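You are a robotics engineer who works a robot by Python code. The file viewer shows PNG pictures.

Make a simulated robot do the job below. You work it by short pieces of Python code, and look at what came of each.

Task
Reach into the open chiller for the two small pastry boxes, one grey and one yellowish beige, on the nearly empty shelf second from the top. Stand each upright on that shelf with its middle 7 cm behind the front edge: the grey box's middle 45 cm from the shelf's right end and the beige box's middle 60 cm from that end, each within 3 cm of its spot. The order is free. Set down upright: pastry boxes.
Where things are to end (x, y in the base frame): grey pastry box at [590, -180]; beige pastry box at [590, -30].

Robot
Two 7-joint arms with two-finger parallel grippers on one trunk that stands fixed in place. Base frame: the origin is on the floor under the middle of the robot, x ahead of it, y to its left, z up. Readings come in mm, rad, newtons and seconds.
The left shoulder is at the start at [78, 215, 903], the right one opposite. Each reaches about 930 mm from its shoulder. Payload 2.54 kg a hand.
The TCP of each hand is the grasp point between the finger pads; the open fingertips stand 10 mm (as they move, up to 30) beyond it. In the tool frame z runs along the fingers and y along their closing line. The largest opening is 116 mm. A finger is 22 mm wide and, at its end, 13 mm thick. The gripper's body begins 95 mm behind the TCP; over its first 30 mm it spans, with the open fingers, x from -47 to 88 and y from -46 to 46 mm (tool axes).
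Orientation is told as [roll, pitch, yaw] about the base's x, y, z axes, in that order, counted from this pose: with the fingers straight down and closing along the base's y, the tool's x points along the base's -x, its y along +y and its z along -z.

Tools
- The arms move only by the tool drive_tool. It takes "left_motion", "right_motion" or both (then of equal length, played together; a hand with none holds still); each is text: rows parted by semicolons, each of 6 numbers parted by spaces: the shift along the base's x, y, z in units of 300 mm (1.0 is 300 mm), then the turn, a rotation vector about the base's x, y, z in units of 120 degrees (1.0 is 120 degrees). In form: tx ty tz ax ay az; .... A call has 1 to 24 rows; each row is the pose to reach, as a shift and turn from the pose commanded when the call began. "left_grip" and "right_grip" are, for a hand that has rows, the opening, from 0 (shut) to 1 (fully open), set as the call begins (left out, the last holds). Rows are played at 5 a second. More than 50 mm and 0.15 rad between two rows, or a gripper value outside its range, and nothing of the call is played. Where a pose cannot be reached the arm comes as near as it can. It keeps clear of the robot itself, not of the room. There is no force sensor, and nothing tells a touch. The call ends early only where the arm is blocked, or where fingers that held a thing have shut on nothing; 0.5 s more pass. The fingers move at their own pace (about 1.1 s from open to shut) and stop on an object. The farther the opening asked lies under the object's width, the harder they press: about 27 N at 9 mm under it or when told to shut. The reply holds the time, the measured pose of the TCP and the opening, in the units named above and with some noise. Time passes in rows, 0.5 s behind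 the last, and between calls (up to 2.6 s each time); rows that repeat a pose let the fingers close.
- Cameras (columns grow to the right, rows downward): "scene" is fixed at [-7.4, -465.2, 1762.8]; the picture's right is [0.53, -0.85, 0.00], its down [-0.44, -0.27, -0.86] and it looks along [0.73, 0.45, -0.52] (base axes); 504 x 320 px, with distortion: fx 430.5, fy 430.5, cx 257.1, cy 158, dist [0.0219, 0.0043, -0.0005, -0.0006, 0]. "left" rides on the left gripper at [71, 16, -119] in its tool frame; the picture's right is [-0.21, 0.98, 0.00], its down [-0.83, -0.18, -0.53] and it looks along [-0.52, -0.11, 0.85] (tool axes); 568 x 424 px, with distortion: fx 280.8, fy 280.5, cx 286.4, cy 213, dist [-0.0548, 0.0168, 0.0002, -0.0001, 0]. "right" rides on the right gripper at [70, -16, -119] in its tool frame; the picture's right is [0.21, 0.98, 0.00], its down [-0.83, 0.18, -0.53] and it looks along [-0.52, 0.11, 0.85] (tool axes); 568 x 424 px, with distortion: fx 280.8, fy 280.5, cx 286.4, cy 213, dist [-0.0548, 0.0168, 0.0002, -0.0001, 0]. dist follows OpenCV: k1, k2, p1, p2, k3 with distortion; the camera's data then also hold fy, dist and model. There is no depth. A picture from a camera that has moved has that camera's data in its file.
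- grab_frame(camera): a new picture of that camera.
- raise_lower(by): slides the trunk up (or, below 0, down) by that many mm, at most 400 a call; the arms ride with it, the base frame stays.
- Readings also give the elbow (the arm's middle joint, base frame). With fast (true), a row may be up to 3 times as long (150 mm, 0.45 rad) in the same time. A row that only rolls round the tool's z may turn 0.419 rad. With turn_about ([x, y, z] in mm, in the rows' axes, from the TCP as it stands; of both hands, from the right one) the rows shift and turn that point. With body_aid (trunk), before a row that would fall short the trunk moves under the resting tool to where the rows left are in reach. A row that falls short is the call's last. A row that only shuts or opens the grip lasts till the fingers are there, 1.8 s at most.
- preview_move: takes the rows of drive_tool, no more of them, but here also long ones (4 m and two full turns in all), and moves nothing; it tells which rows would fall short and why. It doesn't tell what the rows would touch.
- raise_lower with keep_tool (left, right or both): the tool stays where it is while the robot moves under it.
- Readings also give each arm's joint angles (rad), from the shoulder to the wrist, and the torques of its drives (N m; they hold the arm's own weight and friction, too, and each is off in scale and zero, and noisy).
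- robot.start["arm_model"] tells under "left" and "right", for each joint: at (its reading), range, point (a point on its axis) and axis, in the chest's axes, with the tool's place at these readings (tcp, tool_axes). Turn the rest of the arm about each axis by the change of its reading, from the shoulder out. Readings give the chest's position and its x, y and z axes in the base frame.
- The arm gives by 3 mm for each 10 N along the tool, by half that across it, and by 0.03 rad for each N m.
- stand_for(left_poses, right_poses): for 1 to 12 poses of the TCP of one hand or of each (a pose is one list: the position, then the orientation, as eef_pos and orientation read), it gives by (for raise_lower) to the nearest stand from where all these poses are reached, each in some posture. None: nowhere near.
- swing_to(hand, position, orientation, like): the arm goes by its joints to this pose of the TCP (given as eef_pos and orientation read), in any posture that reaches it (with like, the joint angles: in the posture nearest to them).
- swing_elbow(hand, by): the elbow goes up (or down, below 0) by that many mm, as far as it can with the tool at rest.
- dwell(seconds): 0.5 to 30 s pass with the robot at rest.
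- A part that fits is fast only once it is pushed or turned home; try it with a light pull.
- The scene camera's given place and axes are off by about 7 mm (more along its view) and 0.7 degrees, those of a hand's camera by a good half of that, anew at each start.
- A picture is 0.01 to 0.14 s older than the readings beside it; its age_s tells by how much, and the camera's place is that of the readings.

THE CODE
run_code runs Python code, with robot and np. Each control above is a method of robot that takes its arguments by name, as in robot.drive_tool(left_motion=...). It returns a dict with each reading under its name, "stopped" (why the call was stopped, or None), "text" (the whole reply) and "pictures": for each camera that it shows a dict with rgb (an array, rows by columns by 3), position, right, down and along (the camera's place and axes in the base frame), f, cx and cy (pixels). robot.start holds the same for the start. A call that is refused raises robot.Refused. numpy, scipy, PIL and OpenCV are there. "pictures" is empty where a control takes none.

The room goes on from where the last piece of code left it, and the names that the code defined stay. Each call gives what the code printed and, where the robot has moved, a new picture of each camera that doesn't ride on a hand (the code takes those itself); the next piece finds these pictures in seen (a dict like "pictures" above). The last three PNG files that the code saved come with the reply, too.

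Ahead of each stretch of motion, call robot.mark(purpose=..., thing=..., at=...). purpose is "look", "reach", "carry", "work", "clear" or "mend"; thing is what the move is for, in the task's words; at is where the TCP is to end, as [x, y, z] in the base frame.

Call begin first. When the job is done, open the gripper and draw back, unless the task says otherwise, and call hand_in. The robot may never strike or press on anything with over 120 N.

Request:
begin()

```text
The code runs in /workdir/runs/start0.
time: 0.0
left_eef_pos: [466.6, 215.9, 1145.3]
left_orientation: [0.001, 0.0, 0.0]
left_width: 116.2
left_joint angles: [2.861, 0.344, -2.473, 1.061, -0.49, 2.011, -2.749]
left_joint torques: [10.82, -3.36, 4.67, -6.02, -0.08, 0.07, -0.19]
left_elbow: [182.9, 322.1, 1220.6]
right_eef_pos: [355.0, -214.8, 1125.8]
right_orientation: [0.0, 0.001, 0.001]
right_width: 115.9
right_joint angles: [-0.087, 2.55, 0.846, 1.489, -0.499, 2.011, -2.456]
right_joint torques: [7.35, 4.23, 4.34, -6.26, -0.01, -0.01, 0.0]
right_elbow: [118.4, -399.0, 1198.3]
trunk travel left (down, up): [-140.0, 149.0]
chest position: [48.6, -0.2, 903.9]
chest axes: [[1.0, 0.0, 0.0], [0.0, 1.0, 0.0], [0.0, 0.0, 1.0]]
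at 0 s; pictures: scene
```

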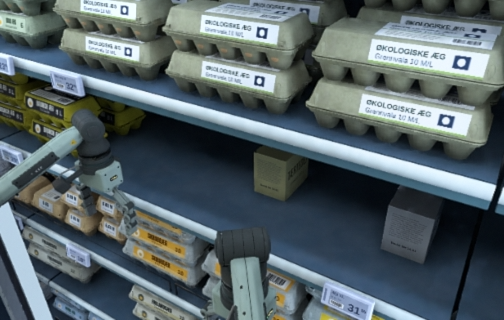

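```python
from PIL import Image
import cv2, json
print(robot.start.keys())
print(robot.start['text'])
print(robot.start['arm_model'])
P={}
for c in ['scene','left','right']:
    r=robot.grab_frame(camera=c)
    p=r['pictures'][c]; P[c]=p
    print(c,{k:v for k,v in p.items() if k!='rgb'})
    im=Image.fromarray(p['rgb']); im.resize((im.width*3,im.height*3),Image.LANCZOS).save(f'{c}0.png')
```

```text
dict_keys(['stopped', 'text', 'time', 'left_eef_pos', 'left_orientation', 'left_width', 'left_joint angles', 'left_joint torques', 'left_elbow', 'right_eef_pos', 'right_orientation', 'right_width', 'right_joint angles', 'right_joint torques', 'right_elbow', 'trunk travel left (down, up)', 'chest position', 'chest axes', 'pictures', 'arm_model'])
time: 0.0
left_eef_pos: [466.6, 215.9, 1145.3]
left_orientation: [0.001, 0.0, 0.0]
left_width: 116.2
left_joint angles: [2.861, 0.344, -2.473, 1.061, -0.49, 2.011, -2.749]
left_joint torques: [10.82, -3.36, 4.67, -6.02, -0.08, 0.07, -0.19]
left_elbow: [182.9, 322.1, 1220.6]
right_eef_pos: [355.0, -214.8, 1125.8]
right_orientation: [0.0, 0.001, 0.001]
right_width: 115.9
right_joint angles: [-0.087, 2.55, 0.846, 1.489, -0.499, 2.011, -2.456]
right_joint torques: [7.35, 4.23, 4.34, -6.26, -0.01, -0.01, 0.0]
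right_elbow: [118.4, -399.0, 1198.3]
trunk travel left (down, up): [-140.0, 149.0]
chest position: [48.6, -0.2, 903.9]
chest axes: [[1.0, 0.0, 0.0], [0.0, 1.0, 0.0], [0.0, 0.0, 1.0]]
{'left': {'at': [2.86025, 0.34296, -2.47331, 1.06133, -0.48991, 2.00992, -2.74924], 'range': [[-1.15192, 2.96706], [-0.40143, 2.56563], [-2.56563, 2.56563], [0.03491, 2.51327], [-2.86234, 2.86234], [-2.00713, 2.00713], [-3.00197, 3.00197]], 'point': [[30.0, 150.6, 0.0], [30.0, 215.0, 0.0], [57.5, 250.3, 95.0], [137.7, 321.0, 316.3], [225.4, 295.0, 378.6], [418.7, 215.2, 477.1], [418.7, 215.2, 422.1]], 'axis': [[0.0, -1.0, 0.0], [-0.9607, 0.0, 0.2776], [-0.2614, -0.3363, -0.9047], [0.5221, 0.7391, -0.4256], [-0.8362, 0.3454, -0.4259], [0.3817, 0.9243, 0.0001], [-0.0008, 0.0002, 1.0]], 'slides': [False, False, False, False, False, False, False], 'tcp': [418.9, 215.1, 242.1], 'tool_axes': [[-1.0, -0.0007, -0.0008], [-0.0007, 1.0, -0.0002], [0.0008, -0.0002, -1.0]]}, 'right': {'at': [-0.08744, 2.5494, 0.84666, 1.48877, -0.49986, 2.00992, -2.45533], 'range': [[-1.15192, 2.96706], [-0.40143, 2.56563], [-2.56563, 2.56563], [0.03491, 2.51327], [-2.86234, 2.86234], [-2.00713, 2.00713], [-3.00197, 3.00197]], 'point': [[30.0, -150.6, 0.0], [30.0, -215.0, 0.0], [37.6, -273.6, 86.8], [69.3, -398.0, 296.5], [145.8, -347.7, 358.6], [307.6, -215.1, 456.9], [307.6, -215.1, 401.9]], 'axis': [[0.0, -1.0, 0.0], [-0.9962, 0.0, 0.0873], [0.0724, -0.5582, 0.8265], [-0.7139, 0.5497, 0.4338], [0.7001, 0.5736, 0.4253], [-0.6338, 0.7735, 0.0], [0.0, 0.0001, -1.0]], 'slides': [False, False, False, False, False, False, False], 'tcp': [307.6, -215.1, 221.9], 'tool_axes': [[-1.0, -0.0003, 0.0], [-0.0003, 1.0, 0.0001], [0.0, 0.0001, -1.0]]}}
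scene {'position': array([  -7.4, -465.2, 1762.8]), 'right': array([ 0.5263, -0.8503,  0.    ]), 'down': array([-0.4407, -0.2727, -0.8552]), 'along': array([ 0.7272,  0.4501, -0.5183]), 'f': 430.5, 'cx': 257.1, 'cy': 158.0, 'fy': 430.5, 'dist': array([ 0.0219,  0.0043, -0.0005, -0.0006,  0.    ]), 'model': 'radial', 'age_s': 0.107}
left {'position': array([ 395.9,  231.1, 1264.4]), 'right': array([2.153e-01, 9.765e-01, 2.000e-04]), 'down': array([ 0.8256, -0.1822,  0.5342]), 'along': array([ 0.5217, -0.1148, -0.8454]), 'f': 280.8, 'cx': 286.4, 'cy': 213.0, 'fy': 280.5, 'dist': array([-0.0548,  0.0168,  0.0002, -0.0001,  0.    ]), 'model': 'radial', 'age_s': 0.142}
right {'position': array([ 284.8, -229.9, 1242.6]), 'right': array([-0.2126,  0.9771, -0.    ]), 'down': array([0.8265, 0.1798, 0.5335]), 'along': array([ 0.5213,  0.1134, -0.8458]), 'f': 280.8, 'cx': 286.4, 'cy': 213.0, 'fy': 280.5, 'dist': array([-0.0548,  0.0168,  0.0002, -0.0001,  0.    ]), 'model': 'radial', 'age_s': 0.112}
at 0 s; pictures: scene0.png, left0.png, right0.png
```

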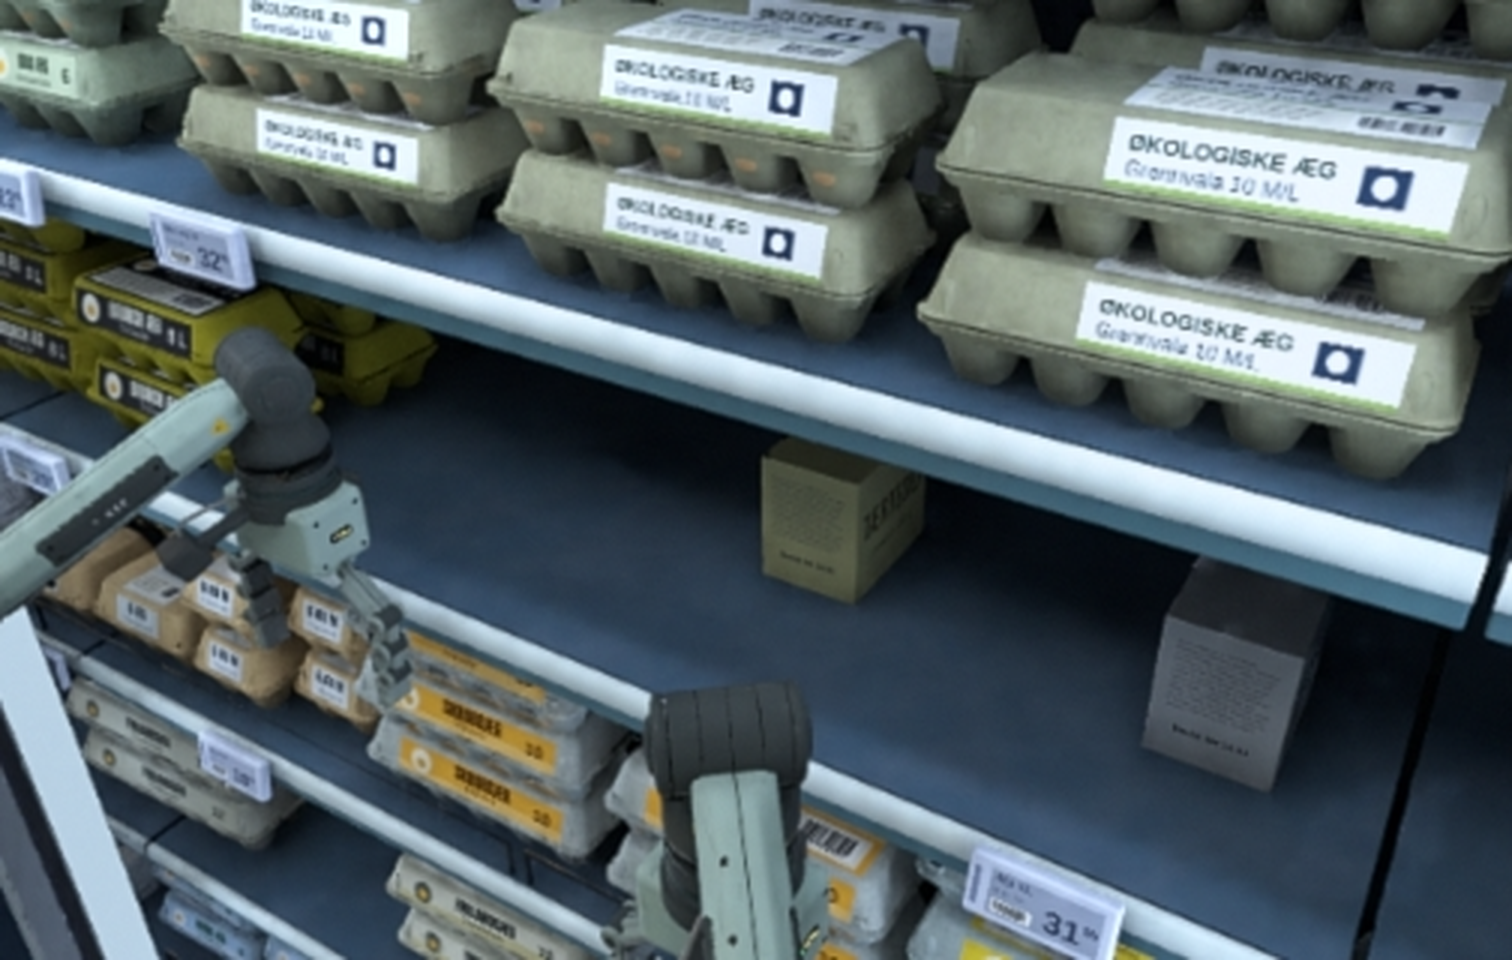

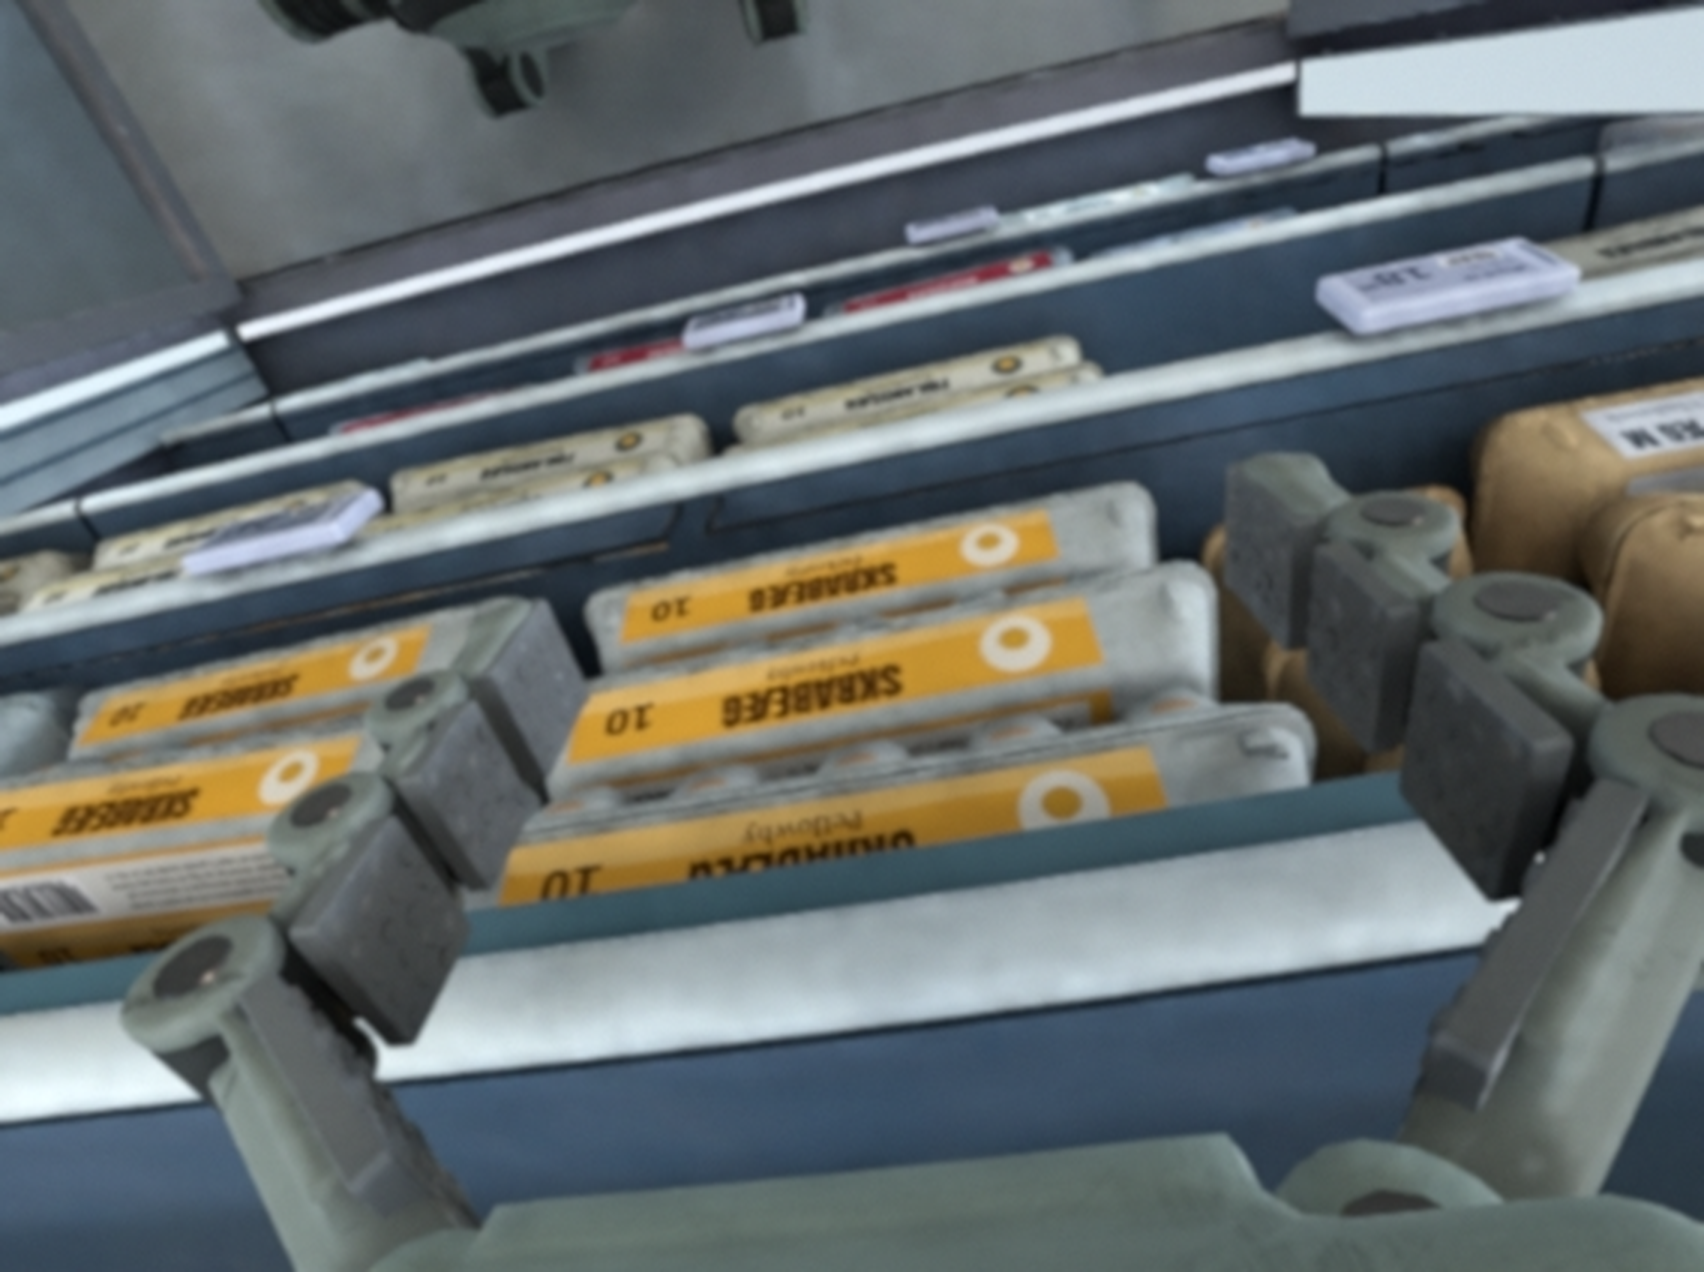

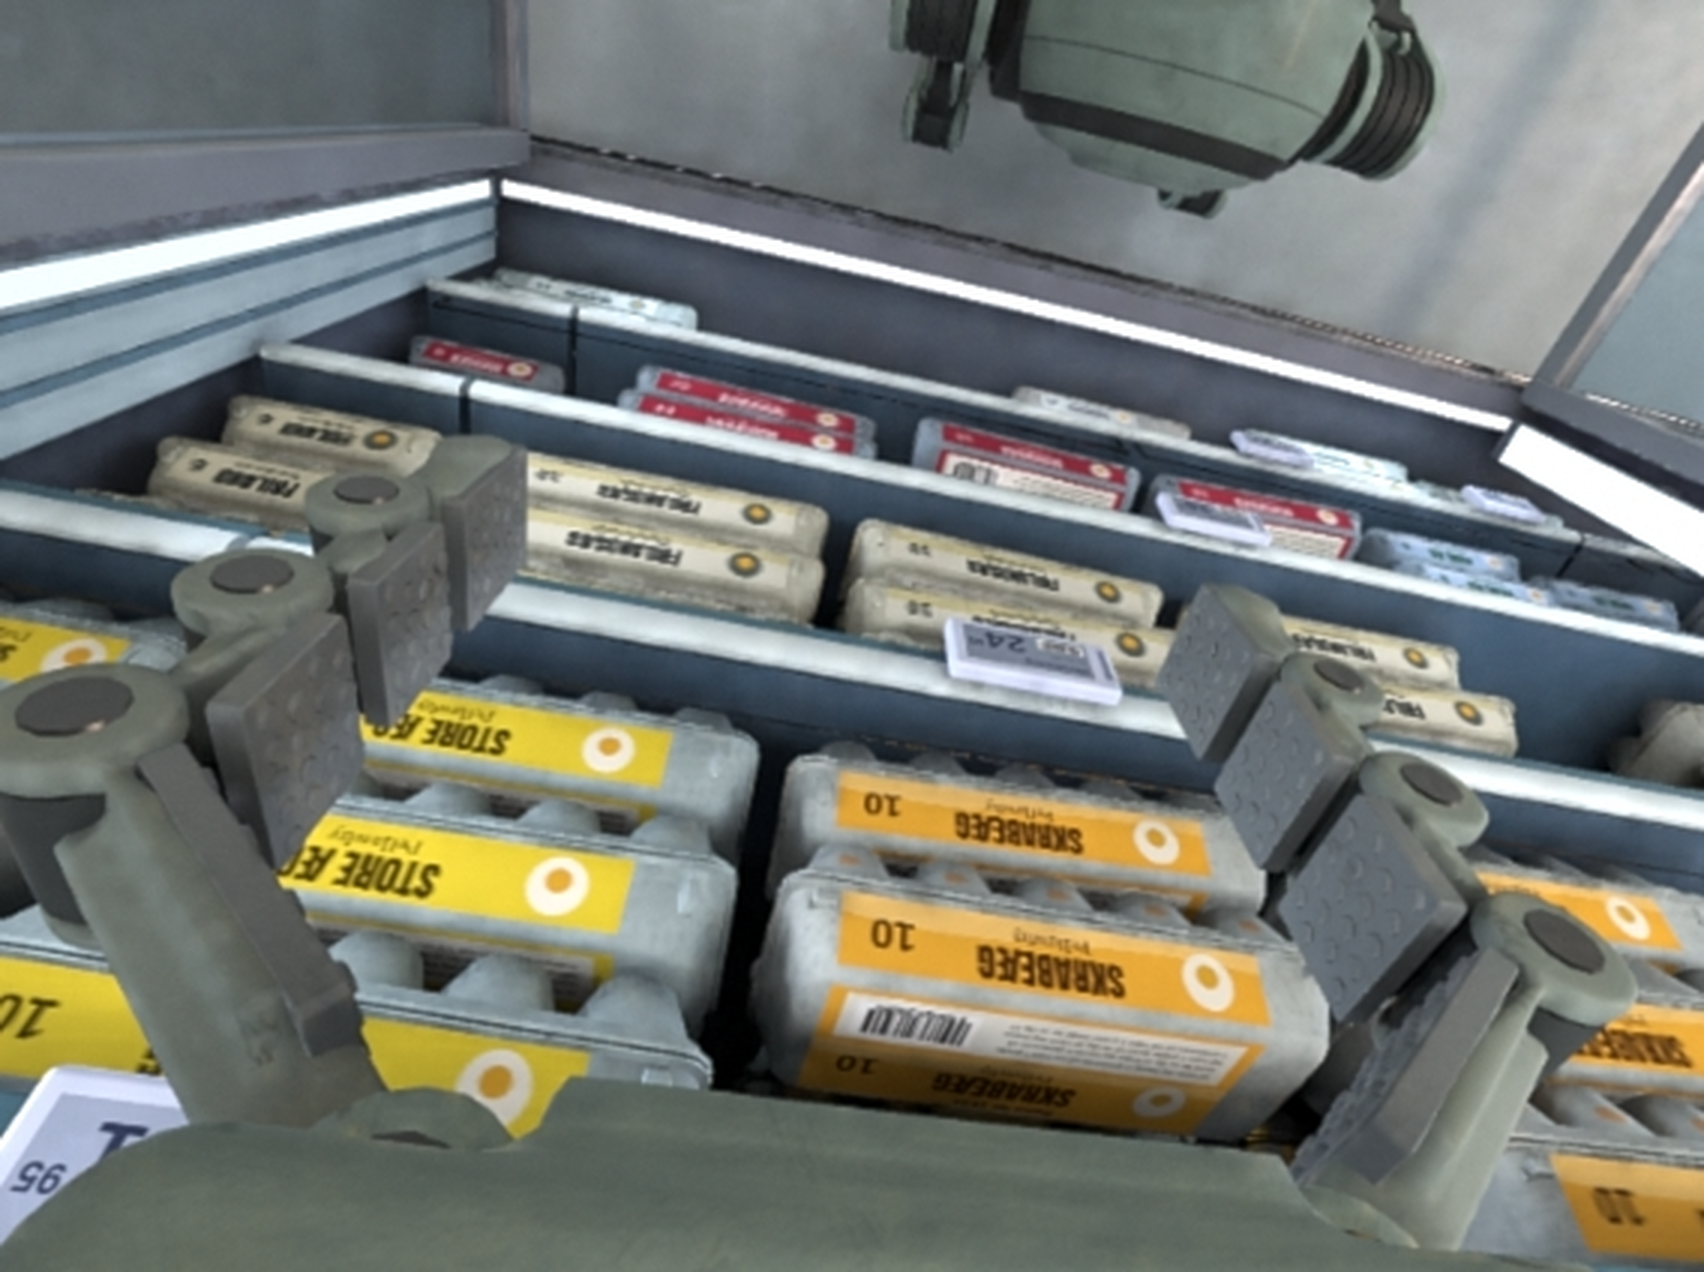

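```python
def ray(p,u,v):
    K=np.array([[p['f'],0,p['cx']],[0,p.get('fy',p['f']),p['cy']],[0,0,1]])
    xy=cv2.undistortPoints(np.array([[[u,v]]],float),K,np.array(p['dist'],float))[0,0]
    d=xy[0]*np.array(p['right'])+xy[1]*np.array(p['down'])+np.array(p['along'])
    return np.array(p['position'],float),d/np.linalg.norm(d)
def hit(p,u,v,ax,val):
    o,d=ray(p,u,v); return o+d*(val-o[ax])/d[ax]
def proj(p,X):
    X=np.atleast_2d(X).astype(float)-np.array(p['position'])
    C=np.stack([X@np.array(p['right']),X@np.array(p['down']),X@np.array(p['along'])],1)
    K=np.array([[p['f'],0,p['cx']],[0,p.get('fy',p['f']),p['cy']],[0,0,1]])
    return cv2.projectPoints(C,np.zeros(3),np.zeros(3),K,np.array(p['dist'],float))[0][:,0]
def s3(u,v): return (u+.5)/3-.5,(v+.5)/3-.5
np.set_printoptions(precision=1,suppress=True)
S=P['scene'];L=P['left']
print('rail top back scene')
for uv in [(420,591),(640,692),(820,768),(1200,935)]:
    print([hit(S,*s3(*uv),0,x) for x in (520,530)])
print('rail white bottom')
for uv in [(420,615),(640,718),(820,797),(1160,950)]:
    print([hit(S,*s3(*uv),0,x) for x in (510,520)])
print('left cam')
for uv in [(900,1020),(900,878),(900,846),(1400,958),(400,1078)]:
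    print([hit(L,*s3(*uv),0,x) for x in (510,520,530)])
print('upper rail')
for uv in [(800,368),(800,415),(800,440),(1470,550),(1470,602),(1465,630)]:
    print([hit(S,*s3(*uv),0,x) for x in (510,520,560)])
def crop(p,box,k,name,gain=1):
    im=Image.fromarray(np.clip(p['rgb'].astype(float)*gain,0,255).astype(np.uint8)).crop(box); im=im.resize((im.width*k,im.height*k),Image.BICUBIC); im.save(name)
crop(S,(235,125,335,215),10,'a.png',2)
crop(S,(365,170,465,275),10,'b.png',2)
```

```text
rail top back scene
[array([ 520. ,  171.3, 1186.4]), array([ 530. ,  183.4, 1175.5])]
[array([ 520. ,  -32.9, 1180.4]), array([ 530. ,  -24.7, 1169.3])]
[array([ 520. , -174.2, 1182. ]), array([ 530. , -168.7, 1171. ])]
[array([ 520. , -413.5, 1180.8]), array([ 530. , -412.5, 1169.7])]
rail white bottom
[array([ 510. ,  163.9, 1173.5]), array([ 520. ,  176. , 1162.1])]
[array([ 510. ,  -39.5, 1167.8]), array([ 520. ,  -31.3, 1156.3])]
[array([ 510. , -180.2, 1168.7]), array([ 520. , -174.7, 1157.2])]
[array([ 510. , -396.5, 1167.8]), array([ 520. , -395.2, 1156.3])]
left cam
[array([ 510. ,  212.1, 1188.9]), array([ 520. ,  210.4, 1182.2]), array([ 530. ,  208.8, 1175.6])]
[array([ 510. ,  213.2, 1161.1]), array([ 520. ,  211.6, 1152.1]), array([ 530. ,  210.1, 1143. ])]
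[array([ 510. ,  213.5, 1153.5]), array([ 520. ,  212. , 1143.8]), array([ 530. ,  210.4, 1134. ])]
[array([ 510. ,  284.1, 1190.4]), array([ 520. ,  288.8, 1183.9]), array([ 530. ,  293.4, 1177.4])]
[array([ 510. ,  128.1, 1188.5]), array([ 520. ,  119.1, 1181.9]), array([ 530. ,  110.1, 1175.2])]
upper rail
[array([ 510. , -161.8, 1464.1]), array([ 520. , -155.9, 1458.3]), array([ 560. , -132.5, 1435.2])]
[array([ 510. , -162.2, 1436.5]), array([ 520. , -156.3, 1430.2]), array([ 560. , -132.9, 1405. ])]
[array([ 510. , -162.3, 1421.4]), array([ 520. , -156.5, 1414.8]), array([ 560. , -133.1, 1388.4])]
[array([ 510. , -477. , 1464.4]), array([ 520. , -477.2, 1458.6]), array([ 560. , -478.1, 1435.5])]
[array([ 510. , -483. , 1440.6]), array([ 520. , -483.4, 1434.4]), array([ 560. , -484.7, 1409.5])]
[array([ 510. , -484.6, 1426.7]), array([ 520. , -485. , 1420.2]), array([ 560. , -486.5, 1394.3])]
at 0 s; pictures: a.png, b.png
```

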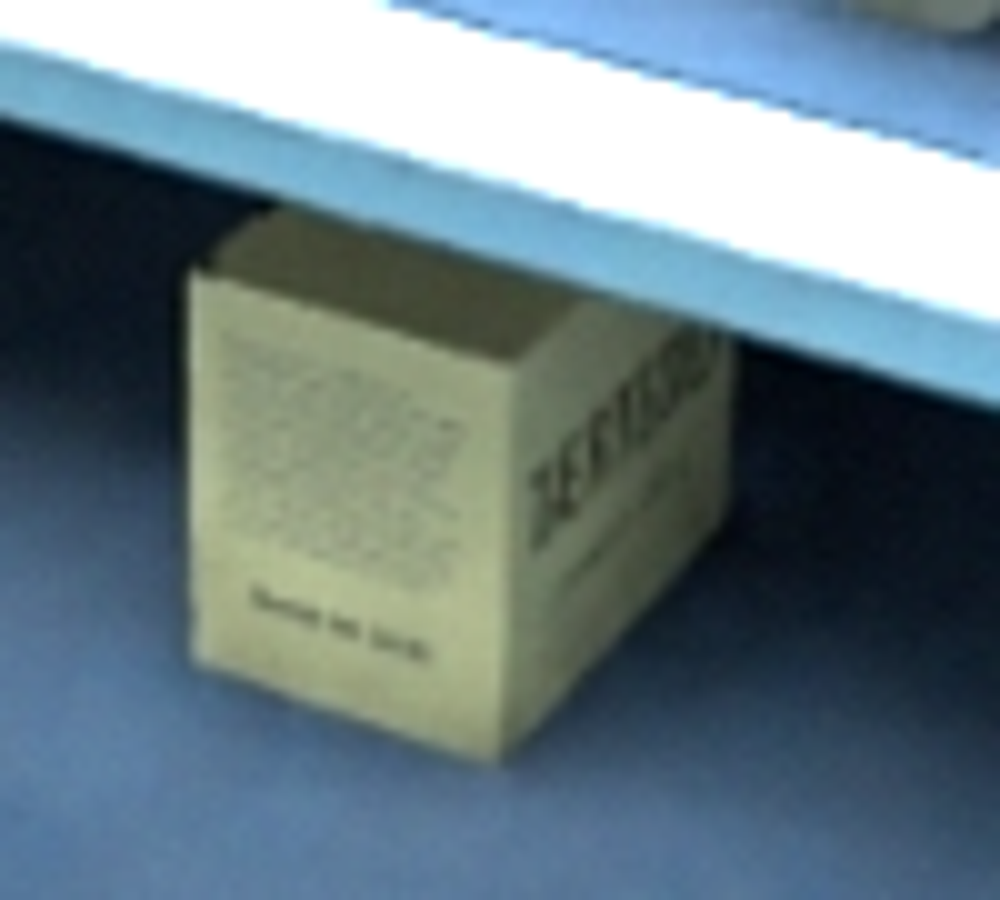

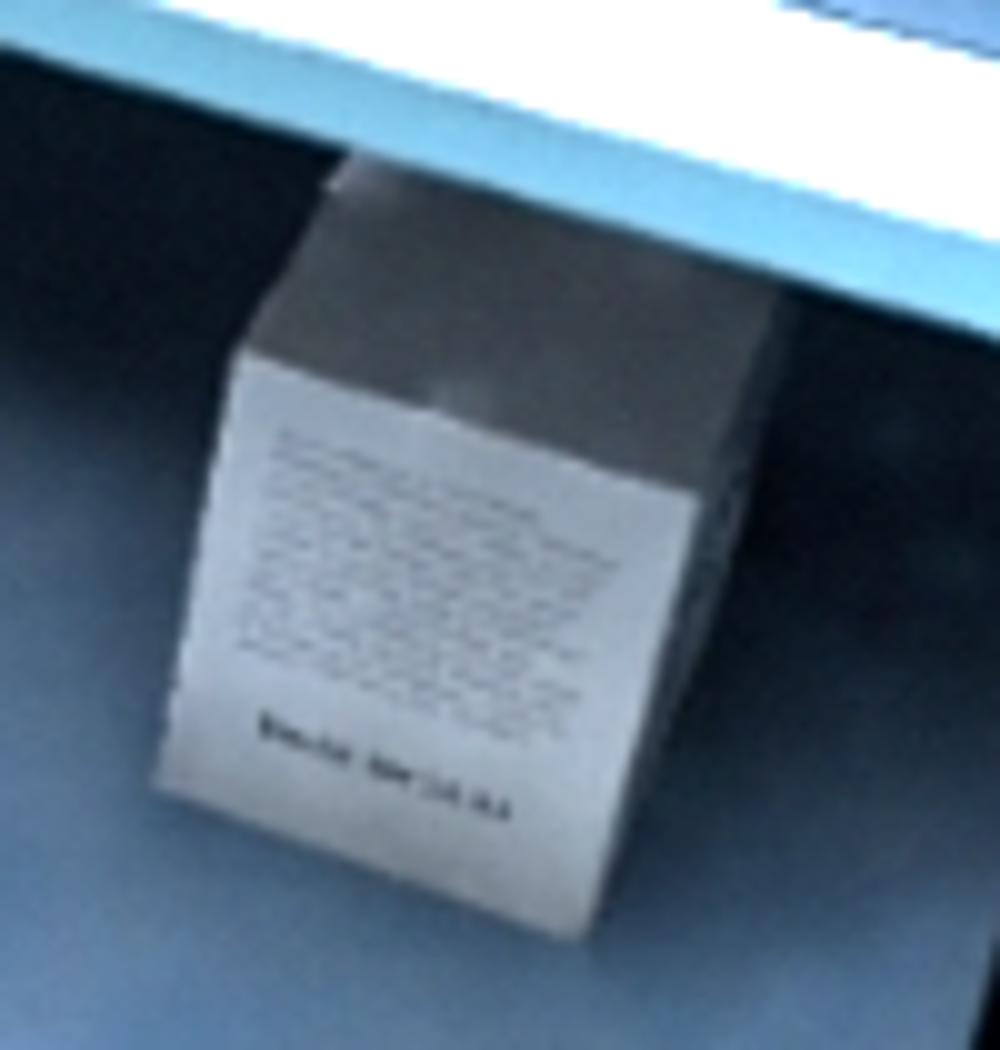

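```python
def c10(o,u,v,k=10): return o[0]+(u+.5)/k-.5,o[1]+(v+.5)/k-.5
def height_at(p,uv,X):
    o,d=ray(p,*uv); t=np.dot(X[:2]-o[:2],d[:2])/np.dot(d[:2],d[:2]); return o+t*d
for z in (1170,1181):
    print('z',z)
    o=(235,125)
    bl,br,bb=[hit(S,*c10(o,*uv),2,z) for uv in [(193,660),(500,768),(728,520)]]
    print('beige',bl,br,bb,np.linalg.norm(bl-br),np.linalg.norm(bb-br),height_at(S,c10(o,190,270),bl),height_at(S,c10(o,513,365),br))
    o=(365,170)
    bl,br=[hit(S,*c10(o,*uv),2,z) for uv in [(155,787),(585,943)]]
    tl,tr=height_at(S,c10(o,238,347),bl),height_at(S,c10(o,700,492),br)
    print('grey',bl,br,np.linalg.norm(bl-br),tl,tr,hit(S,*c10(o,350,155),2,tl[2]),hit(S,*c10(o,780,290),2,tr[2]))
    print('seam',[hit(S,*s3(*uv),2,z) for uv in [(1445,640),(1365,940)]])
    print('yellow eggs',[hit(S,*s3(*uv),2,z) for uv in [(370,405),(225,470),(410,385)]])
print(proj(S,[[466.6, 215.9, 1145.3],[466.6, 215.9-58, 1135.3],[466.6, 215.9+58, 1135.3]])*3+1)
print('door / frames')
R_=P['right']
for uv in [(500,187),(1510,425),(528,135),(1530,385)]:
    print([hit(R_,*s3(*uv),2,z) for z in (0,100,200)])
for uv in [(235,333),(1297,70)]:
    print([hit(L,*s3(*uv),2,z) for z in (0,100,200)])
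```

```text
z 1170
beige [ 694.2  -21.9 1170. ] [ 695.2 -103.9 1170. ] [ 814.4 -103.1 1170. ] 81.91537575050238 119.2122011364608 [ 694.   -21.7 1276.7] [ 694.9 -103.2 1277.8]
grey [ 660.  -337.1 1170. ] [ 661.6 -419.  1170. ] 81.92646109779507 [ 659.9 -336.5 1278.2] [ 661.5 -417.8 1278.1] [ 732.5 -336.3 1278.2] [ 730.7 -417.  1278.1]
seam [array([ 884.8, -488.9, 1170. ]), array([ 574.8, -490.5, 1170. ])]
yellow eggs [array([ 730.3,  450.1, 1170. ]), array([ 576. ,  466.7, 1170. ]), array([ 781.3,  448.1, 1170. ])]
z 1181
beige [ 681.1  -30.2 1181. ] [ 682.2 -110.6 1181. ] [ 799.2 -109.8 1181. ] 80.39535359588791 117.00009888865206 [ 681.   -30.  1285.8] [ 681.8 -109.9 1286.8]
grey [ 647.6 -339.5 1181. ] [ 649.2 -419.9 1181. ] 80.40623324341627 [ 647.5 -338.9 1287.2] [ 649.1 -418.7 1287.1] [ 718.8 -338.7 1287.2] [ 717.  -417.9 1287.1]
seam [array([ 868.3, -488.4, 1181. ]), array([ 564., -490., 1181.])]
yellow eggs [array([ 716.6,  433.1, 1181. ]), array([ 565.2,  449.4, 1181. ]), array([ 766.7,  431.2, 1181. ])]
[[332.4 652.9]
 [390.2 690. ]
 [282.1 638.1]]
door / frames
[array([ 457.9, -680.5,    0. ]), array([ 444. , -644.2,  100. ]), array([ 430., -608.,  200.])]
[array([453.9, 832.6,   0. ]), array([440.3, 747.1, 100. ]), array([426.6, 661.6, 200. ])]
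[array([ 389. , -645.2,    0. ]), array([ 380.6, -611.7,  100. ]), array([ 372.3, -578.3,  200. ])]
[array([392.1, 825.3,   0. ]), array([383.5, 740.4, 100. ]), array([374.9, 655.5, 200. ])]
[array([ 451.3, -728. ,    0. ]), array([ 446.9, -652.1,  100. ]), array([ 442.5, -576.3,  200. ])]
[array([456.8, 787.3,   0. ]), array([452. , 743.3, 100. ]), array([447.2, 699.3, 200. ])]
at 0 s; pictures: none, as the robot has not moved
```

```python
from scipy.spatial.transform import Rotation as Rot
R0=np.diag([-1.,1,-1])
def R_of(rpy): return Rot.from_euler('xyz',rpy).as_matrix()@R0
def rpy_of(R): return Rot.from_matrix(R@R0.T).as_euler('xyz')
def Rtool(pitch_down,roll=np.pi,yaw=0):
    return Rot.from_euler('z',yaw).as_matrix()@Rot.from_euler('y',-(np.pi/2-pitch_down)).as_matrix()@R0@Rot.from_euler('z',roll).as_matrix()
cmd={'p':np.array([355.,-215,1125.8]),'R':R0.copy()}
def rows(poses):
    out=[];pp,pR=cmd['p'],cmd['R'];mx=[0,0]
    for p,R in poses:
        mx[0]=max(mx[0],np.linalg.norm(p-pp));mx[1]=max(mx[1],Rot.from_matrix(R@pR.T).magnitude());pp,pR=p,R
        t=(p-cmd['p'])/300;a=Rot.from_matrix(R@cmd['R'].T).as_rotvec()/np.radians(120)
        out.append(' '.join('%.5f'%x for x in (*t,*a)))
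    print('rows',len(out),'max step',mx)
    return '; '.join(out)
PD=np.radians(12)
def path1(sign):
    ps=[]
    for s in np.linspace(0,1,25)[1:]:
        e=s*s*(3-2*s)
        p=np.array([355+150*s**1.8,-215+147*e,1125.8+(1268-1125.8)*np.sin(s*np.pi/2)**1.5])
        ps.append((p,Rtool(np.pi/2+(PD-np.pi/2)*s,sign*np.pi*s)))
    return ps
for sg in (1,-1):
    print(sg,robot.preview_move(right_motion=rows(path1(sg)))['text'])
print('tags',[hit(S,*s3(*uv),0,510) for uv in [(155,213),(245,290),(975,848),(1122,905)]])
```

```text
rows 24 max step [np.float64(13.96391693030706), 0.1426452085441645]
1 right hand would fall short: row 15, 16, 17, 18, 19, 20, 21, 22, 23, 24 (row 15: joint 2 at its end (1 is at the shoulder); short by 10.0 mm and 0.087 rad; another posture of the arm reaches the last pose; with body_aid the robot looks for a place from which the rows are in reach)
rows 24 max step [np.float64(13.96391693030706), 0.1426452085441645]
-1 right hand would fall short: row 7, 8, 9, 10, 11, 12, 13, 14, 15, 16, 17, 18, 19, 20, 21, 22, 23, 24 (row 7: joint 6, 7 at its end (1 is at the shoulder); short by 8.0 mm and 0.105 rad; another posture of the arm reaches the last pose; with body_aid the robot looks for a place from which the rows are in reach)
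tags [array([ 510. ,  365. , 1446.5]), array([ 510. ,  284. , 1406.8]), array([ 510. , -284.6, 1183.1]), array([ 510. , -372.1, 1188.8])]
at 0 s; pictures: scene
```

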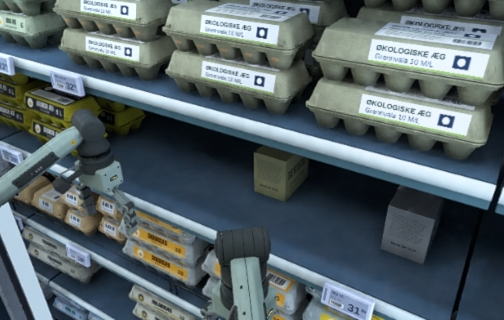

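```python
from scipy.optimize import least_squares
AM=robot.start['arm_model']
def fk(h,q,chest=np.array([48.6,0,903.9])):
    m=AM[h];Rr=np.eye(3);t=np.zeros(3);pts=[]
    for i in range(7):
        a=np.array(m['axis'][i]);a/=np.linalg.norm(a);p=np.array(m['point'][i])
        pts.append(Rr@p+t+chest)
        Ri=Rot.from_rotvec(a*(q[i]-m['at'][i])).as_matrix()
        t=t+Rr@(p-Ri@p);Rr=Rr@Ri
    return Rr@np.array(m['tcp'])+t+chest,Rr@np.array(m['tool_axes']).T,np.array(pts)
def ik(h,p,R,q0,dz=0):
    rg=np.array(AM[h]['range']);ch=np.array([48.6,0,903.9+dz])
    def f(q):
        a,b,_=fk(h,q,ch);return np.r_[(a-p)/100,Rot.from_matrix(b@R.T).as_rotvec()*3,(q-q0)*0.003]
    r=least_squares(f,np.clip(q0,rg[:,0]+1e-3,rg[:,1]-1e-3),bounds=(rg[:,0],rg[:,1]),max_nfev=60)
    return r.x,np.linalg.norm(r.fun[:6]),fk(h,r.x,ch)[2]
def family(h,p,R,dz=0,n=12):
    rg=np.array(AM[h]['range']);ch=np.array([48.6,0,903.9+dz]);rng=np.random.default_rng(0)
    for q1 in np.linspace(-1.1,2.9,n):
        got=[]
        for k in range(6):
            def f(q):
                a,b,_=fk(h,np.r_[q1,q],ch);return np.r_[(a-p)/100,Rot.from_matrix(b@R.T).as_rotvec()*3]
            r=least_squares(f,rng.uniform(rg[1:,0],rg[1:,1]),bounds=(rg[1:,0],rg[1:,1]),max_nfev=30)
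            if r.cost<1e-6 and not any(np.abs(g-r.x).max()<.05 for g in got):
                got.append(r.x);print('  ',np.array2string(np.r_[q1,r.x],precision=2),fk(h,np.r_[q1,r.x],ch)[2][3])
for p in ([505,-68,1268],[730,-68,1245]):
    print(p);family('right',np.array(p,float),Rtool(PD))
```

```text
[505, -68, 1268]
   [ 2.17  0.36 -0.88  1.72  0.87 -1.95 -2.17] [ 346.  -323.4 1103.1]
   [ 2.17  0.36 -0.88  1.72 -2.27  1.95  0.97] [ 346.  -323.4 1103.1]
   [ 2.54  0.52 -1.36  1.72 -1.91  1.62  1.16] [ 253.7 -371.6 1164.2]
   [ 2.54  0.52 -1.36  1.72  1.23 -1.62 -1.98] [ 253.7 -371.7 1164.1]
   [ 2.9   0.51 -1.83  1.72 -1.64  1.3   1.22] [ 159.  -369.2 1208.4]
[730, -68, 1245]
   [ 2.17  0.32 -1.32  1.2   0.9  -1.3  -2.27] [ 354.7 -306.9 1099.6]
   [ 2.17  0.32 -1.32  1.2  -2.24  1.3   0.87] [ 354.7 -306.9 1099.6]
   [ 2.54  0.3  -1.96  1.2  -1.79  0.98  1.04] [ 278.4 -299.7 1179.3]
   [ 2.54  0.3  -1.96  1.2   1.36 -0.98 -2.1 ] [ 278.4 -299.7 1179.3]
at 0 s; pictures: none, as the robot has not moved
```

```python
CMD={'left':{'p':np.array([466.6,215.5,1145.3]),'R':R0.copy()},'right':{'p':np.array([355.,-215,1125.8]),'R':R0.copy()}}
def rows(h,poses):
    cmd=CMD[h];out=[];pp,pR=cmd['p'],cmd['R'];mx=[0,0]
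    for p,R in poses:
        p=np.array(p,float)
        mx[0]=max(mx[0],np.linalg.norm(p-pp));mx[1]=max(mx[1],Rot.from_matrix(R@pR.T).magnitude());pp,pR=p,R
        t=(p-cmd['p'])/300;a=Rot.from_matrix(R@cmd['R'].T).as_rotvec()/np.radians(120)
        out.append(' '.join('%.5f'%x for x in (*t,*a)))
    print('rows',len(out),'max step %.1f %.3f'%tuple(mx))
    return '; '.join(out)
def bez(cp,s):
    cp=[np.array(c,float) for c in cp]
    while len(cp)>1: cp=[a*(1-s)+b*s for a,b in zip(cp,cp[1:])]
    return cp[0]
def turnpath(cp,sign,n=24):
    return [(bez(cp,s),Rtool(np.pi/2+(PD-np.pi/2)*s,sign*np.pi*s)) for s in np.linspace(0,1,n+1)[1:]]
cpL=[CMD['left']['p'],[400,190,1190],[400,20,1275],[520,-35,1275]]
cpR=[CMD['right']['p'],[365,-260,1170],[400,-375,1275],[510,-379,1275]]
Rg=Rtool(PD)
restL=[([620,-68,1255],Rg),([730,-68,1240],Rg),([730,-68,1260],Rg),([580,-30,1260],Rg),([580,-30,1240],Rg),([470,-30,1262],Rg),([430,100,1270],Rg)]
restR=[([600,-379,1255],Rg),([700,-379,1240],Rg),([700,-379,1260],Rg),([580,-180,1260],Rg),([580,-180,1240],Rg),([470,-180,1262],Rg)]
print(robot.preview_move(left_motion=rows('left',turnpath(cpL,-1,16)+restL))['text'])
print(robot.preview_move(right_motion=rows('right',turnpath(cpR,1,16)+restR))['text'])
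for h,cp,sg,rest in (('left',cpL,-1,restL),('right',cpR,1,restR)):
    q=np.array(robot.start[h+'_joint angles'])
    for p,R in turnpath(cp,sg,12)+rest:
        q,e,pts=ik(h,np.array(p,float),R,q);print(h,np.array(p),np.array2string(q,precision=2),round(e,3),pts[3],pts[5])
```

```text
rows 23 max step 154.7 0.214
left hand would fall short: row 17 (row 17: the arm is stretched; short by 74.0 mm and 4.294 rad; another posture of the arm reaches the last pose; with body_aid the robot looks for a place from which the rows are in reach)
rows 22 max step 232.4 0.214
every row is in reach
left [ 451.4  206.3 1157.2] [ 2.97  0.36 -2.48  1.17 -0.49  1.91 -2.45] 0.0 [ 151.6  328.  1227.6] [ 424.7  206.3 1390.7]
left [ 439.1  191.9 1170.4] [ 2.97  0.45 -2.27  1.25 -0.63  1.89 -2.05] 0.0 [ 147.1  353.6 1218.5] [ 386.2  191.9 1399.4]
left [ 430.   173.3 1184.4] [ 2.97  0.49 -2.13  1.3  -0.72  1.86 -1.68] 0.0 [ 144.1  363.9 1214.4] [ 351.5  173.3 1405.9]
left [ 424.2  151.4 1198.8] [ 2.97  0.49 -2.02  1.34 -0.8   1.82 -1.34] 0.0 [ 142.1  365.1 1214.3] [ 321.1  151.4 1410. ]
left [ 421.9  127.1 1213.1] [ 2.97  0.48 -1.94  1.37 -0.88  1.77 -1.  ] 0.0 [ 141.   360.1 1216.8] [ 295.6  127.1 1411.3]
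left [ 423.3  101.3 1226.9] [ 2.97  0.45 -1.88  1.4  -0.95  1.72 -0.68] 0.0 [ 140.6  350.9 1221. ] [ 275.4  101.2 1409.5]
left [ 428.6   74.9 1239.8] [ 2.97  0.42 -1.84  1.41 -1.03  1.66 -0.36] 0.0 [ 140.7  338.7 1226. ] [ 261.    74.8 1404.5]
left [ 438.    48.7 1251.3] [ 2.97  0.37 -1.82  1.43 -1.12  1.59 -0.05] 0.0 [ 141.2  324.8 1230.9] [ 252.8   48.6 1396. ]
left [ 451.7   23.8 1261. ] [ 2.97  0.33 -1.82  1.44 -1.2   1.5   0.27] 0.0 [ 142.   310.  1235.3] [ 251.3   23.6 1383.8]
left [ 469.8    0.9 1268.5] [ 2.97  0.28 -1.84  1.46 -1.3   1.41  0.59] 0.0 [ 143.1  294.9 1239.1] [ 256.8    0.8 1367.9]
left [ 492.5  -19.  1273.3] [ 2.97  0.24 -1.89  1.48 -1.4   1.31  0.93] 0.0 [ 144.9  279.6 1242. ] [ 269.6  -19.1 1347.9]
left [ 520.  -35. 1275.] [ 2.95  0.2  -1.93  1.5  -1.53  1.21  1.29] 0.0 [ 152.   265.5 1242.9] [ 290.2  -35.1 1323.9]
left [ 620  -68 1255] [ 2.76  0.05 -2.    1.26 -1.61  1.1   1.26] 0.0 [ 215.7  214.  1226.5] [ 390.2  -68.1 1303.9]
left [ 730  -68 1240] [ 2.54 -0.07 -2.05  0.91 -1.64  0.98  1.1 ] 0.0 [ 283.9  173.6 1185. ] [ 500.2  -68.1 1288.9]
left [ 730  -68 1260] [ 2.53 -0.1  -2.03  0.81 -1.6   1.    1.01] 0.0 [ 285.2  163.9 1182.4] [ 500.2  -68.1 1308.9]
left [ 580  -30 1260] [ 2.79  0.2  -1.9   1.44 -1.67  1.2   1.28] 0.0 [ 204.   266.5 1227.2] [ 350.2  -30.1 1308.9]
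left [ 580  -30 1240] [ 2.79  0.22 -1.92  1.5  -1.7   1.19  1.34] 0.0 [ 204.7  271.4 1226.1] [ 350.2  -30.1 1288.9]
left [ 470  -30 1262] [ 2.93  0.27 -1.77  1.63 -1.58  1.37  1.36] 0.0 [ 154.2  291.2 1237.6] [ 240.2  -30.1 1310.9]
left [ 430  100 1270] [ 2.97  0.64 -1.71  1.85 -1.58  1.45  1.21] 0.0 [ 132.   408.3 1191.4] [ 200.2   99.9 1318.9]
right [ 358.  -227.6 1138. ] [ 0.    2.55  0.78  1.5  -0.53  1.95 -2.26] 0.0 [  91.6 -399.6 1201.7] [ 331.5 -227.6 1371.5]
right [ 362.3 -242.5 1152.2] [ 0.09  2.54  0.71  1.51 -0.57  1.89 -2.06] 0.0 [  67.8 -400.9 1201. ] [ 309.5 -242.5 1381.2]
right [ 368.  -259.  1167.8] [ 0.16  2.54  0.64  1.5  -0.6   1.82 -1.87] 0.0 [  46.3 -402.1 1198.7] [ 289.5 -259.  1389.3]
right [ 375.2 -276.6 1184.1] [ 0.23  2.54  0.57  1.5  -0.63  1.74 -1.67] 0.0 [  27.3 -403.1 1195.3] [ 272.2 -276.6 1395.4]
right [ 384.1 -294.6 1200.7] [ 0.29  2.54  0.5   1.5  -0.65  1.65 -1.47] 0.0 [  11.  -404.  1191.4] [ 257.9 -294.6 1398.9]
right [ 395.  -312.4 1217. ] [ 0.34  2.54  0.43  1.5  -0.67  1.55 -1.26] 0.0 [  -2.6 -404.8 1187.3] [ 247.1 -312.4 1399.6]
right [ 407.9 -329.3 1232.3] [ 0.38  2.55  0.37  1.5  -0.68  1.43 -1.05] 0.0 [ -13.7 -405.5 1183.5] [ 240.3 -329.3 1397. ]
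right [ 423.1 -344.7 1246.1] [ 0.42  2.55  0.3   1.52 -0.68  1.3  -0.82] 0.0 [ -22.6 -405.7 1180.2] [ 238.  -344.7 1390.8]
right [ 440.8 -358.  1257.9] [ 0.44  2.56  0.23  1.54 -0.68  1.15 -0.6 ] 0.0 [ -29.3 -405.  1178.1] [ 240.4 -358.  1380.7]
right [ 461.  -368.6 1267. ] [ 0.45  2.57  0.16  1.57 -0.67  0.98 -0.36] 0.0 [ -33.4 -403.1 1177.8] [ 248.  -368.6 1366.3]
right [ 484.  -375.8 1272.9] [ 0.45  2.57  0.11  1.61 -0.69  0.8  -0.1 ] 0.0 [ -32.6 -403.9 1177.6] [ 261.2 -375.8 1347.5]
right [ 510. -379. 1275.] [ 0.43  2.57  0.07  1.67 -0.73  0.61  0.19] 0.0 [ -27.1 -404.6 1179.3] [ 280.1 -379.  1323.9]
right [ 600 -379 1255] [ 0.17  2.57  0.14  1.55 -0.78  0.49  0.22] 0.0 [  47.4 -403.4 1198. ] [ 370.1 -379.  1303.9]
right [ 700 -379 1240] [-0.16  2.57  0.31  1.3  -0.84  0.45  0.23] 0.0 [ 143.8 -400.7 1194.1] [ 470.1 -379.  1288.9]
right [ 700 -379 1260] [-0.18  2.57  0.36  1.23 -0.83  0.52  0.2 ] 0.0 [ 150.6 -399.8 1193.1] [ 470.1 -379.  1308.9]
right [ 580 -180 1260] [-0.05  2.57  0.79  1.69 -1.49  0.88  1.03] 0.0 [ 106.7 -393.9 1204.2] [ 350.1 -180.  1308.9]
right [ 580 -180 1240] [-0.04  2.55  0.77  1.75 -1.54  0.86  1.09] 0.0 [ 104.3 -398.9 1201.4] [ 350.1 -180.  1288.9]
right [ 470 -180 1262] [ 0.18  2.46  0.84  1.88 -1.4   1.04  1.04] 0.0 [  40.4 -424.2 1182.7] [ 240.1 -180.  1310.9]
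at 0 s; pictures: scene
```

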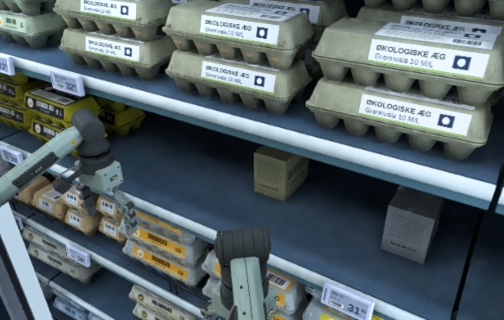

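```python
def rows(h,poses):
    cmd=CMD[h];out=[];pp,pR=cmd['p'],cmd['R'];mx=[0,0];pa=np.zeros(3)
    for p,R in poses:
        p=np.array(p,float)
        mx[0]=max(mx[0],np.linalg.norm(p-pp));mx[1]=max(mx[1],Rot.from_matrix(R@pR.T).magnitude());pp,pR=p,R
        t=(p-cmd['p'])/300;a=Rot.from_matrix(R@cmd['R'].T).as_rotvec();n=np.linalg.norm(a)
        if n>1:
            b=a*(n-2*np.pi)/n
            if np.linalg.norm(b-pa)<np.linalg.norm(a-pa): a=b
        pa=a
        out.append(' '.join('%.5f'%x for x in (*t,*(a/np.radians(120)))))
    print('rows',len(out),'max step %.1f %.3f'%tuple(mx))
    return '; '.join(out)
print(robot.preview_move(left_motion=rows('left',turnpath(cpL,-1,16)+restL))['text'])
HP=np.array([[x,y,z] for x in(-15,15) for y,z in((-75,12),(75,12),(-90,-55),(90,-55))]+[[x,y,z] for x in(-47,90) for y in(-46,46) for z in(-95,-150)],float)
for p,R in turnpath(cpL,-1,24):
    W=HP@R.T+p;print(p,'maxx',W[W[:,0].argmax()],'miny',W[W[:,1].argmin()])
```

```text
rows 23 max step 154.7 0.214
every row is in reach
[ 458.6  211.6 1151.1] maxx [ 505.8  172.1 1248.9] miny [ 452.4  120.4 1205.8]
[ 451.4  206.3 1157.2] maxx [ 497.5  174.  1258.1] miny [ 453.9  115.4 1212.9]
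[ 444.9  199.7 1163.7] maxx [ 488.9  175.2 1267.7] miny [ 455.8  110.8 1221.4]
[ 439.1  191.9 1170.4] maxx [ 491.   134.5 1170.1] miny [ 457.9  106.5 1231.2]
[ 434.1  183.1 1177.4] maxx [ 492.7  132.7 1181.9] miny [ 365.9   91.8 1256.4]
[ 430.   173.3 1184.4] maxx [ 494.   130.9 1194.4] miny [ 368.9   77.2 1263.6]
[ 426.6  162.7 1191.6] maxx [ 494.6  129.  1207.1] miny [ 373.    63.3 1272.1]
[ 424.2  151.4 1198.8] maxx [ 494.6  126.9 1219.8] miny [ 377.9   50.5 1281.9]
[ 422.6  139.5 1206. ] maxx [ 493.9  124.7 1232.2] miny [ 383.2   38.8 1292.8]
[ 421.9  127.1 1213.1] maxx [ 492.7  122.2 1244. ] miny [ 388.7   28.3 1304.6]
[ 422.1  114.4 1220.1] maxx [ 491.1  119.4 1254.9] miny [ 394.1   19.1 1317. ]
[ 423.3  101.3 1226.9] maxx [ 489.2  116.3 1264.8] miny [ 399.3   11.3 1329.7]
[ 425.5   88.1 1233.5] maxx [ 490.    83.  1275.9] miny [ 336.5   -7.1 1281.1]
[ 428.6   74.9 1239.8] maxx [ 490.7   79.8 1285.8] miny [ 346.1  -24.  1291.3]
[ 432.8   61.7 1245.7] maxx [ 491.3   76.5 1294.2] miny [ 356.1  -39.  1302.3]
[ 438.    48.7 1251.3] maxx [ 492.1   73.2 1301. ] miny [ 366.3  -52.2 1313.9]
[ 444.3   36.  1256.4] maxx [ 493.3   69.8 1306. ] miny [ 376.7  -63.4 1325.6]
[ 451.7   23.8 1261. ] maxx [ 495.1   66.2 1309. ] miny [ 386.9  -72.4 1337.2]
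[ 460.1   12.  1265.1] maxx [ 498.    62.4 1310.1] miny [ 397.   -79.3 1348.3]
[ 469.8    0.9 1268.5] maxx [ 502.    58.3 1309.2] miny [ 406.4  -84.6 1262.7]
[ 480.5   -9.5 1271.3] maxx [ 507.4   54.1 1306.3] miny [ 421.8  -98.4 1272.5]
[ 492.5  -19.  1273.3] maxx [ 514.6   49.6 1301.6] miny [ 437.5 -109.8 1282.4]
[ 505.6  -27.5 1274.6] maxx [ 523.7   44.9 1295.2] miny [ 453.4 -118.7 1292. ]
[ 520.  -35. 1275.] maxx [ 534.9   40.  1287.2] miny [ 463.1 -125.  1271.8]
at 0 s; pictures: scene
```

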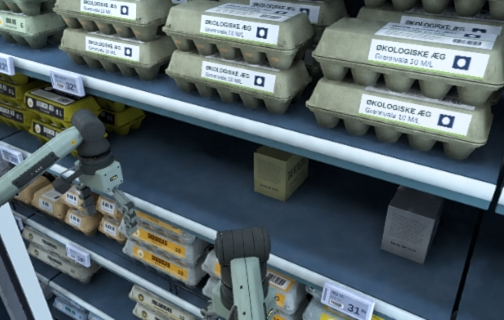

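```python
def go(h,poses,grip=None):
    kw={h+'_motion':rows(h,poses)}
    if grip is not None: kw[h+'_grip']=grip
    r=robot.drive_tool(**kw);print(r['stopped']);print(r['text'])
    CMD[h]={'p':np.array(poses[-1][0],float),'R':poses[-1][1]}
    return r
def snap(c,name,k=3,gain=1):
    p=robot.grab_frame(camera=c)['pictures'][c]
    im=Image.fromarray(np.clip(p['rgb']*float(gain),0,255).astype(np.uint8)); im.resize((im.width*k,im.height*k),Image.LANCZOS).save(name);return p
robot.mark(purpose='reach',thing='beige pastry box',at=[520,-35,1275])
r=go('left',turnpath(cpL,-1,24))
L1=snap('left','l1.png')
```

```text
rows 24 max step 16.2 0.143
None
time: 5.3
left_eef_pos: [519.4, -34.9, 1273.8]
left_orientation: [0.011, 1.359, -3.127]
left_width: 116.2
left_joint angles: [2.669, 0.243, -1.564, 1.489, -1.819, 1.499, 1.257]
left_joint torques: [9.77, 3.5, 6.09, -6.03, -1.61, -0.58, -0.22]
left_elbow: [238.0, 278.4, 1208.7]
right_eef_pos: [354.8, -214.7, 1125.9]
right_orientation: [0.0, 0.001, 0.001]
right_width: 115.9
right_joint angles: [-0.087, 2.55, 0.846, 1.489, -0.499, 2.011, -2.456]
right_joint torques: [7.15, 3.97, 4.17, -6.26, 0.02, 0.02, 0.0]
right_elbow: [118.4, -399.0, 1198.3]
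left joints allow a turn about the tool's z of: [4.189, -1.745]
trunk travel left (down, up): [-140.0, 149.0]
chest position: [48.5, -0.2, 904.0]
chest axes: [[1.0, 0.0, 0.0002], [0.0, 1.0, -0.0001], [-0.0002, 0.0001, 1.0]]
at 5 s; pictures: scene, l1.png
```

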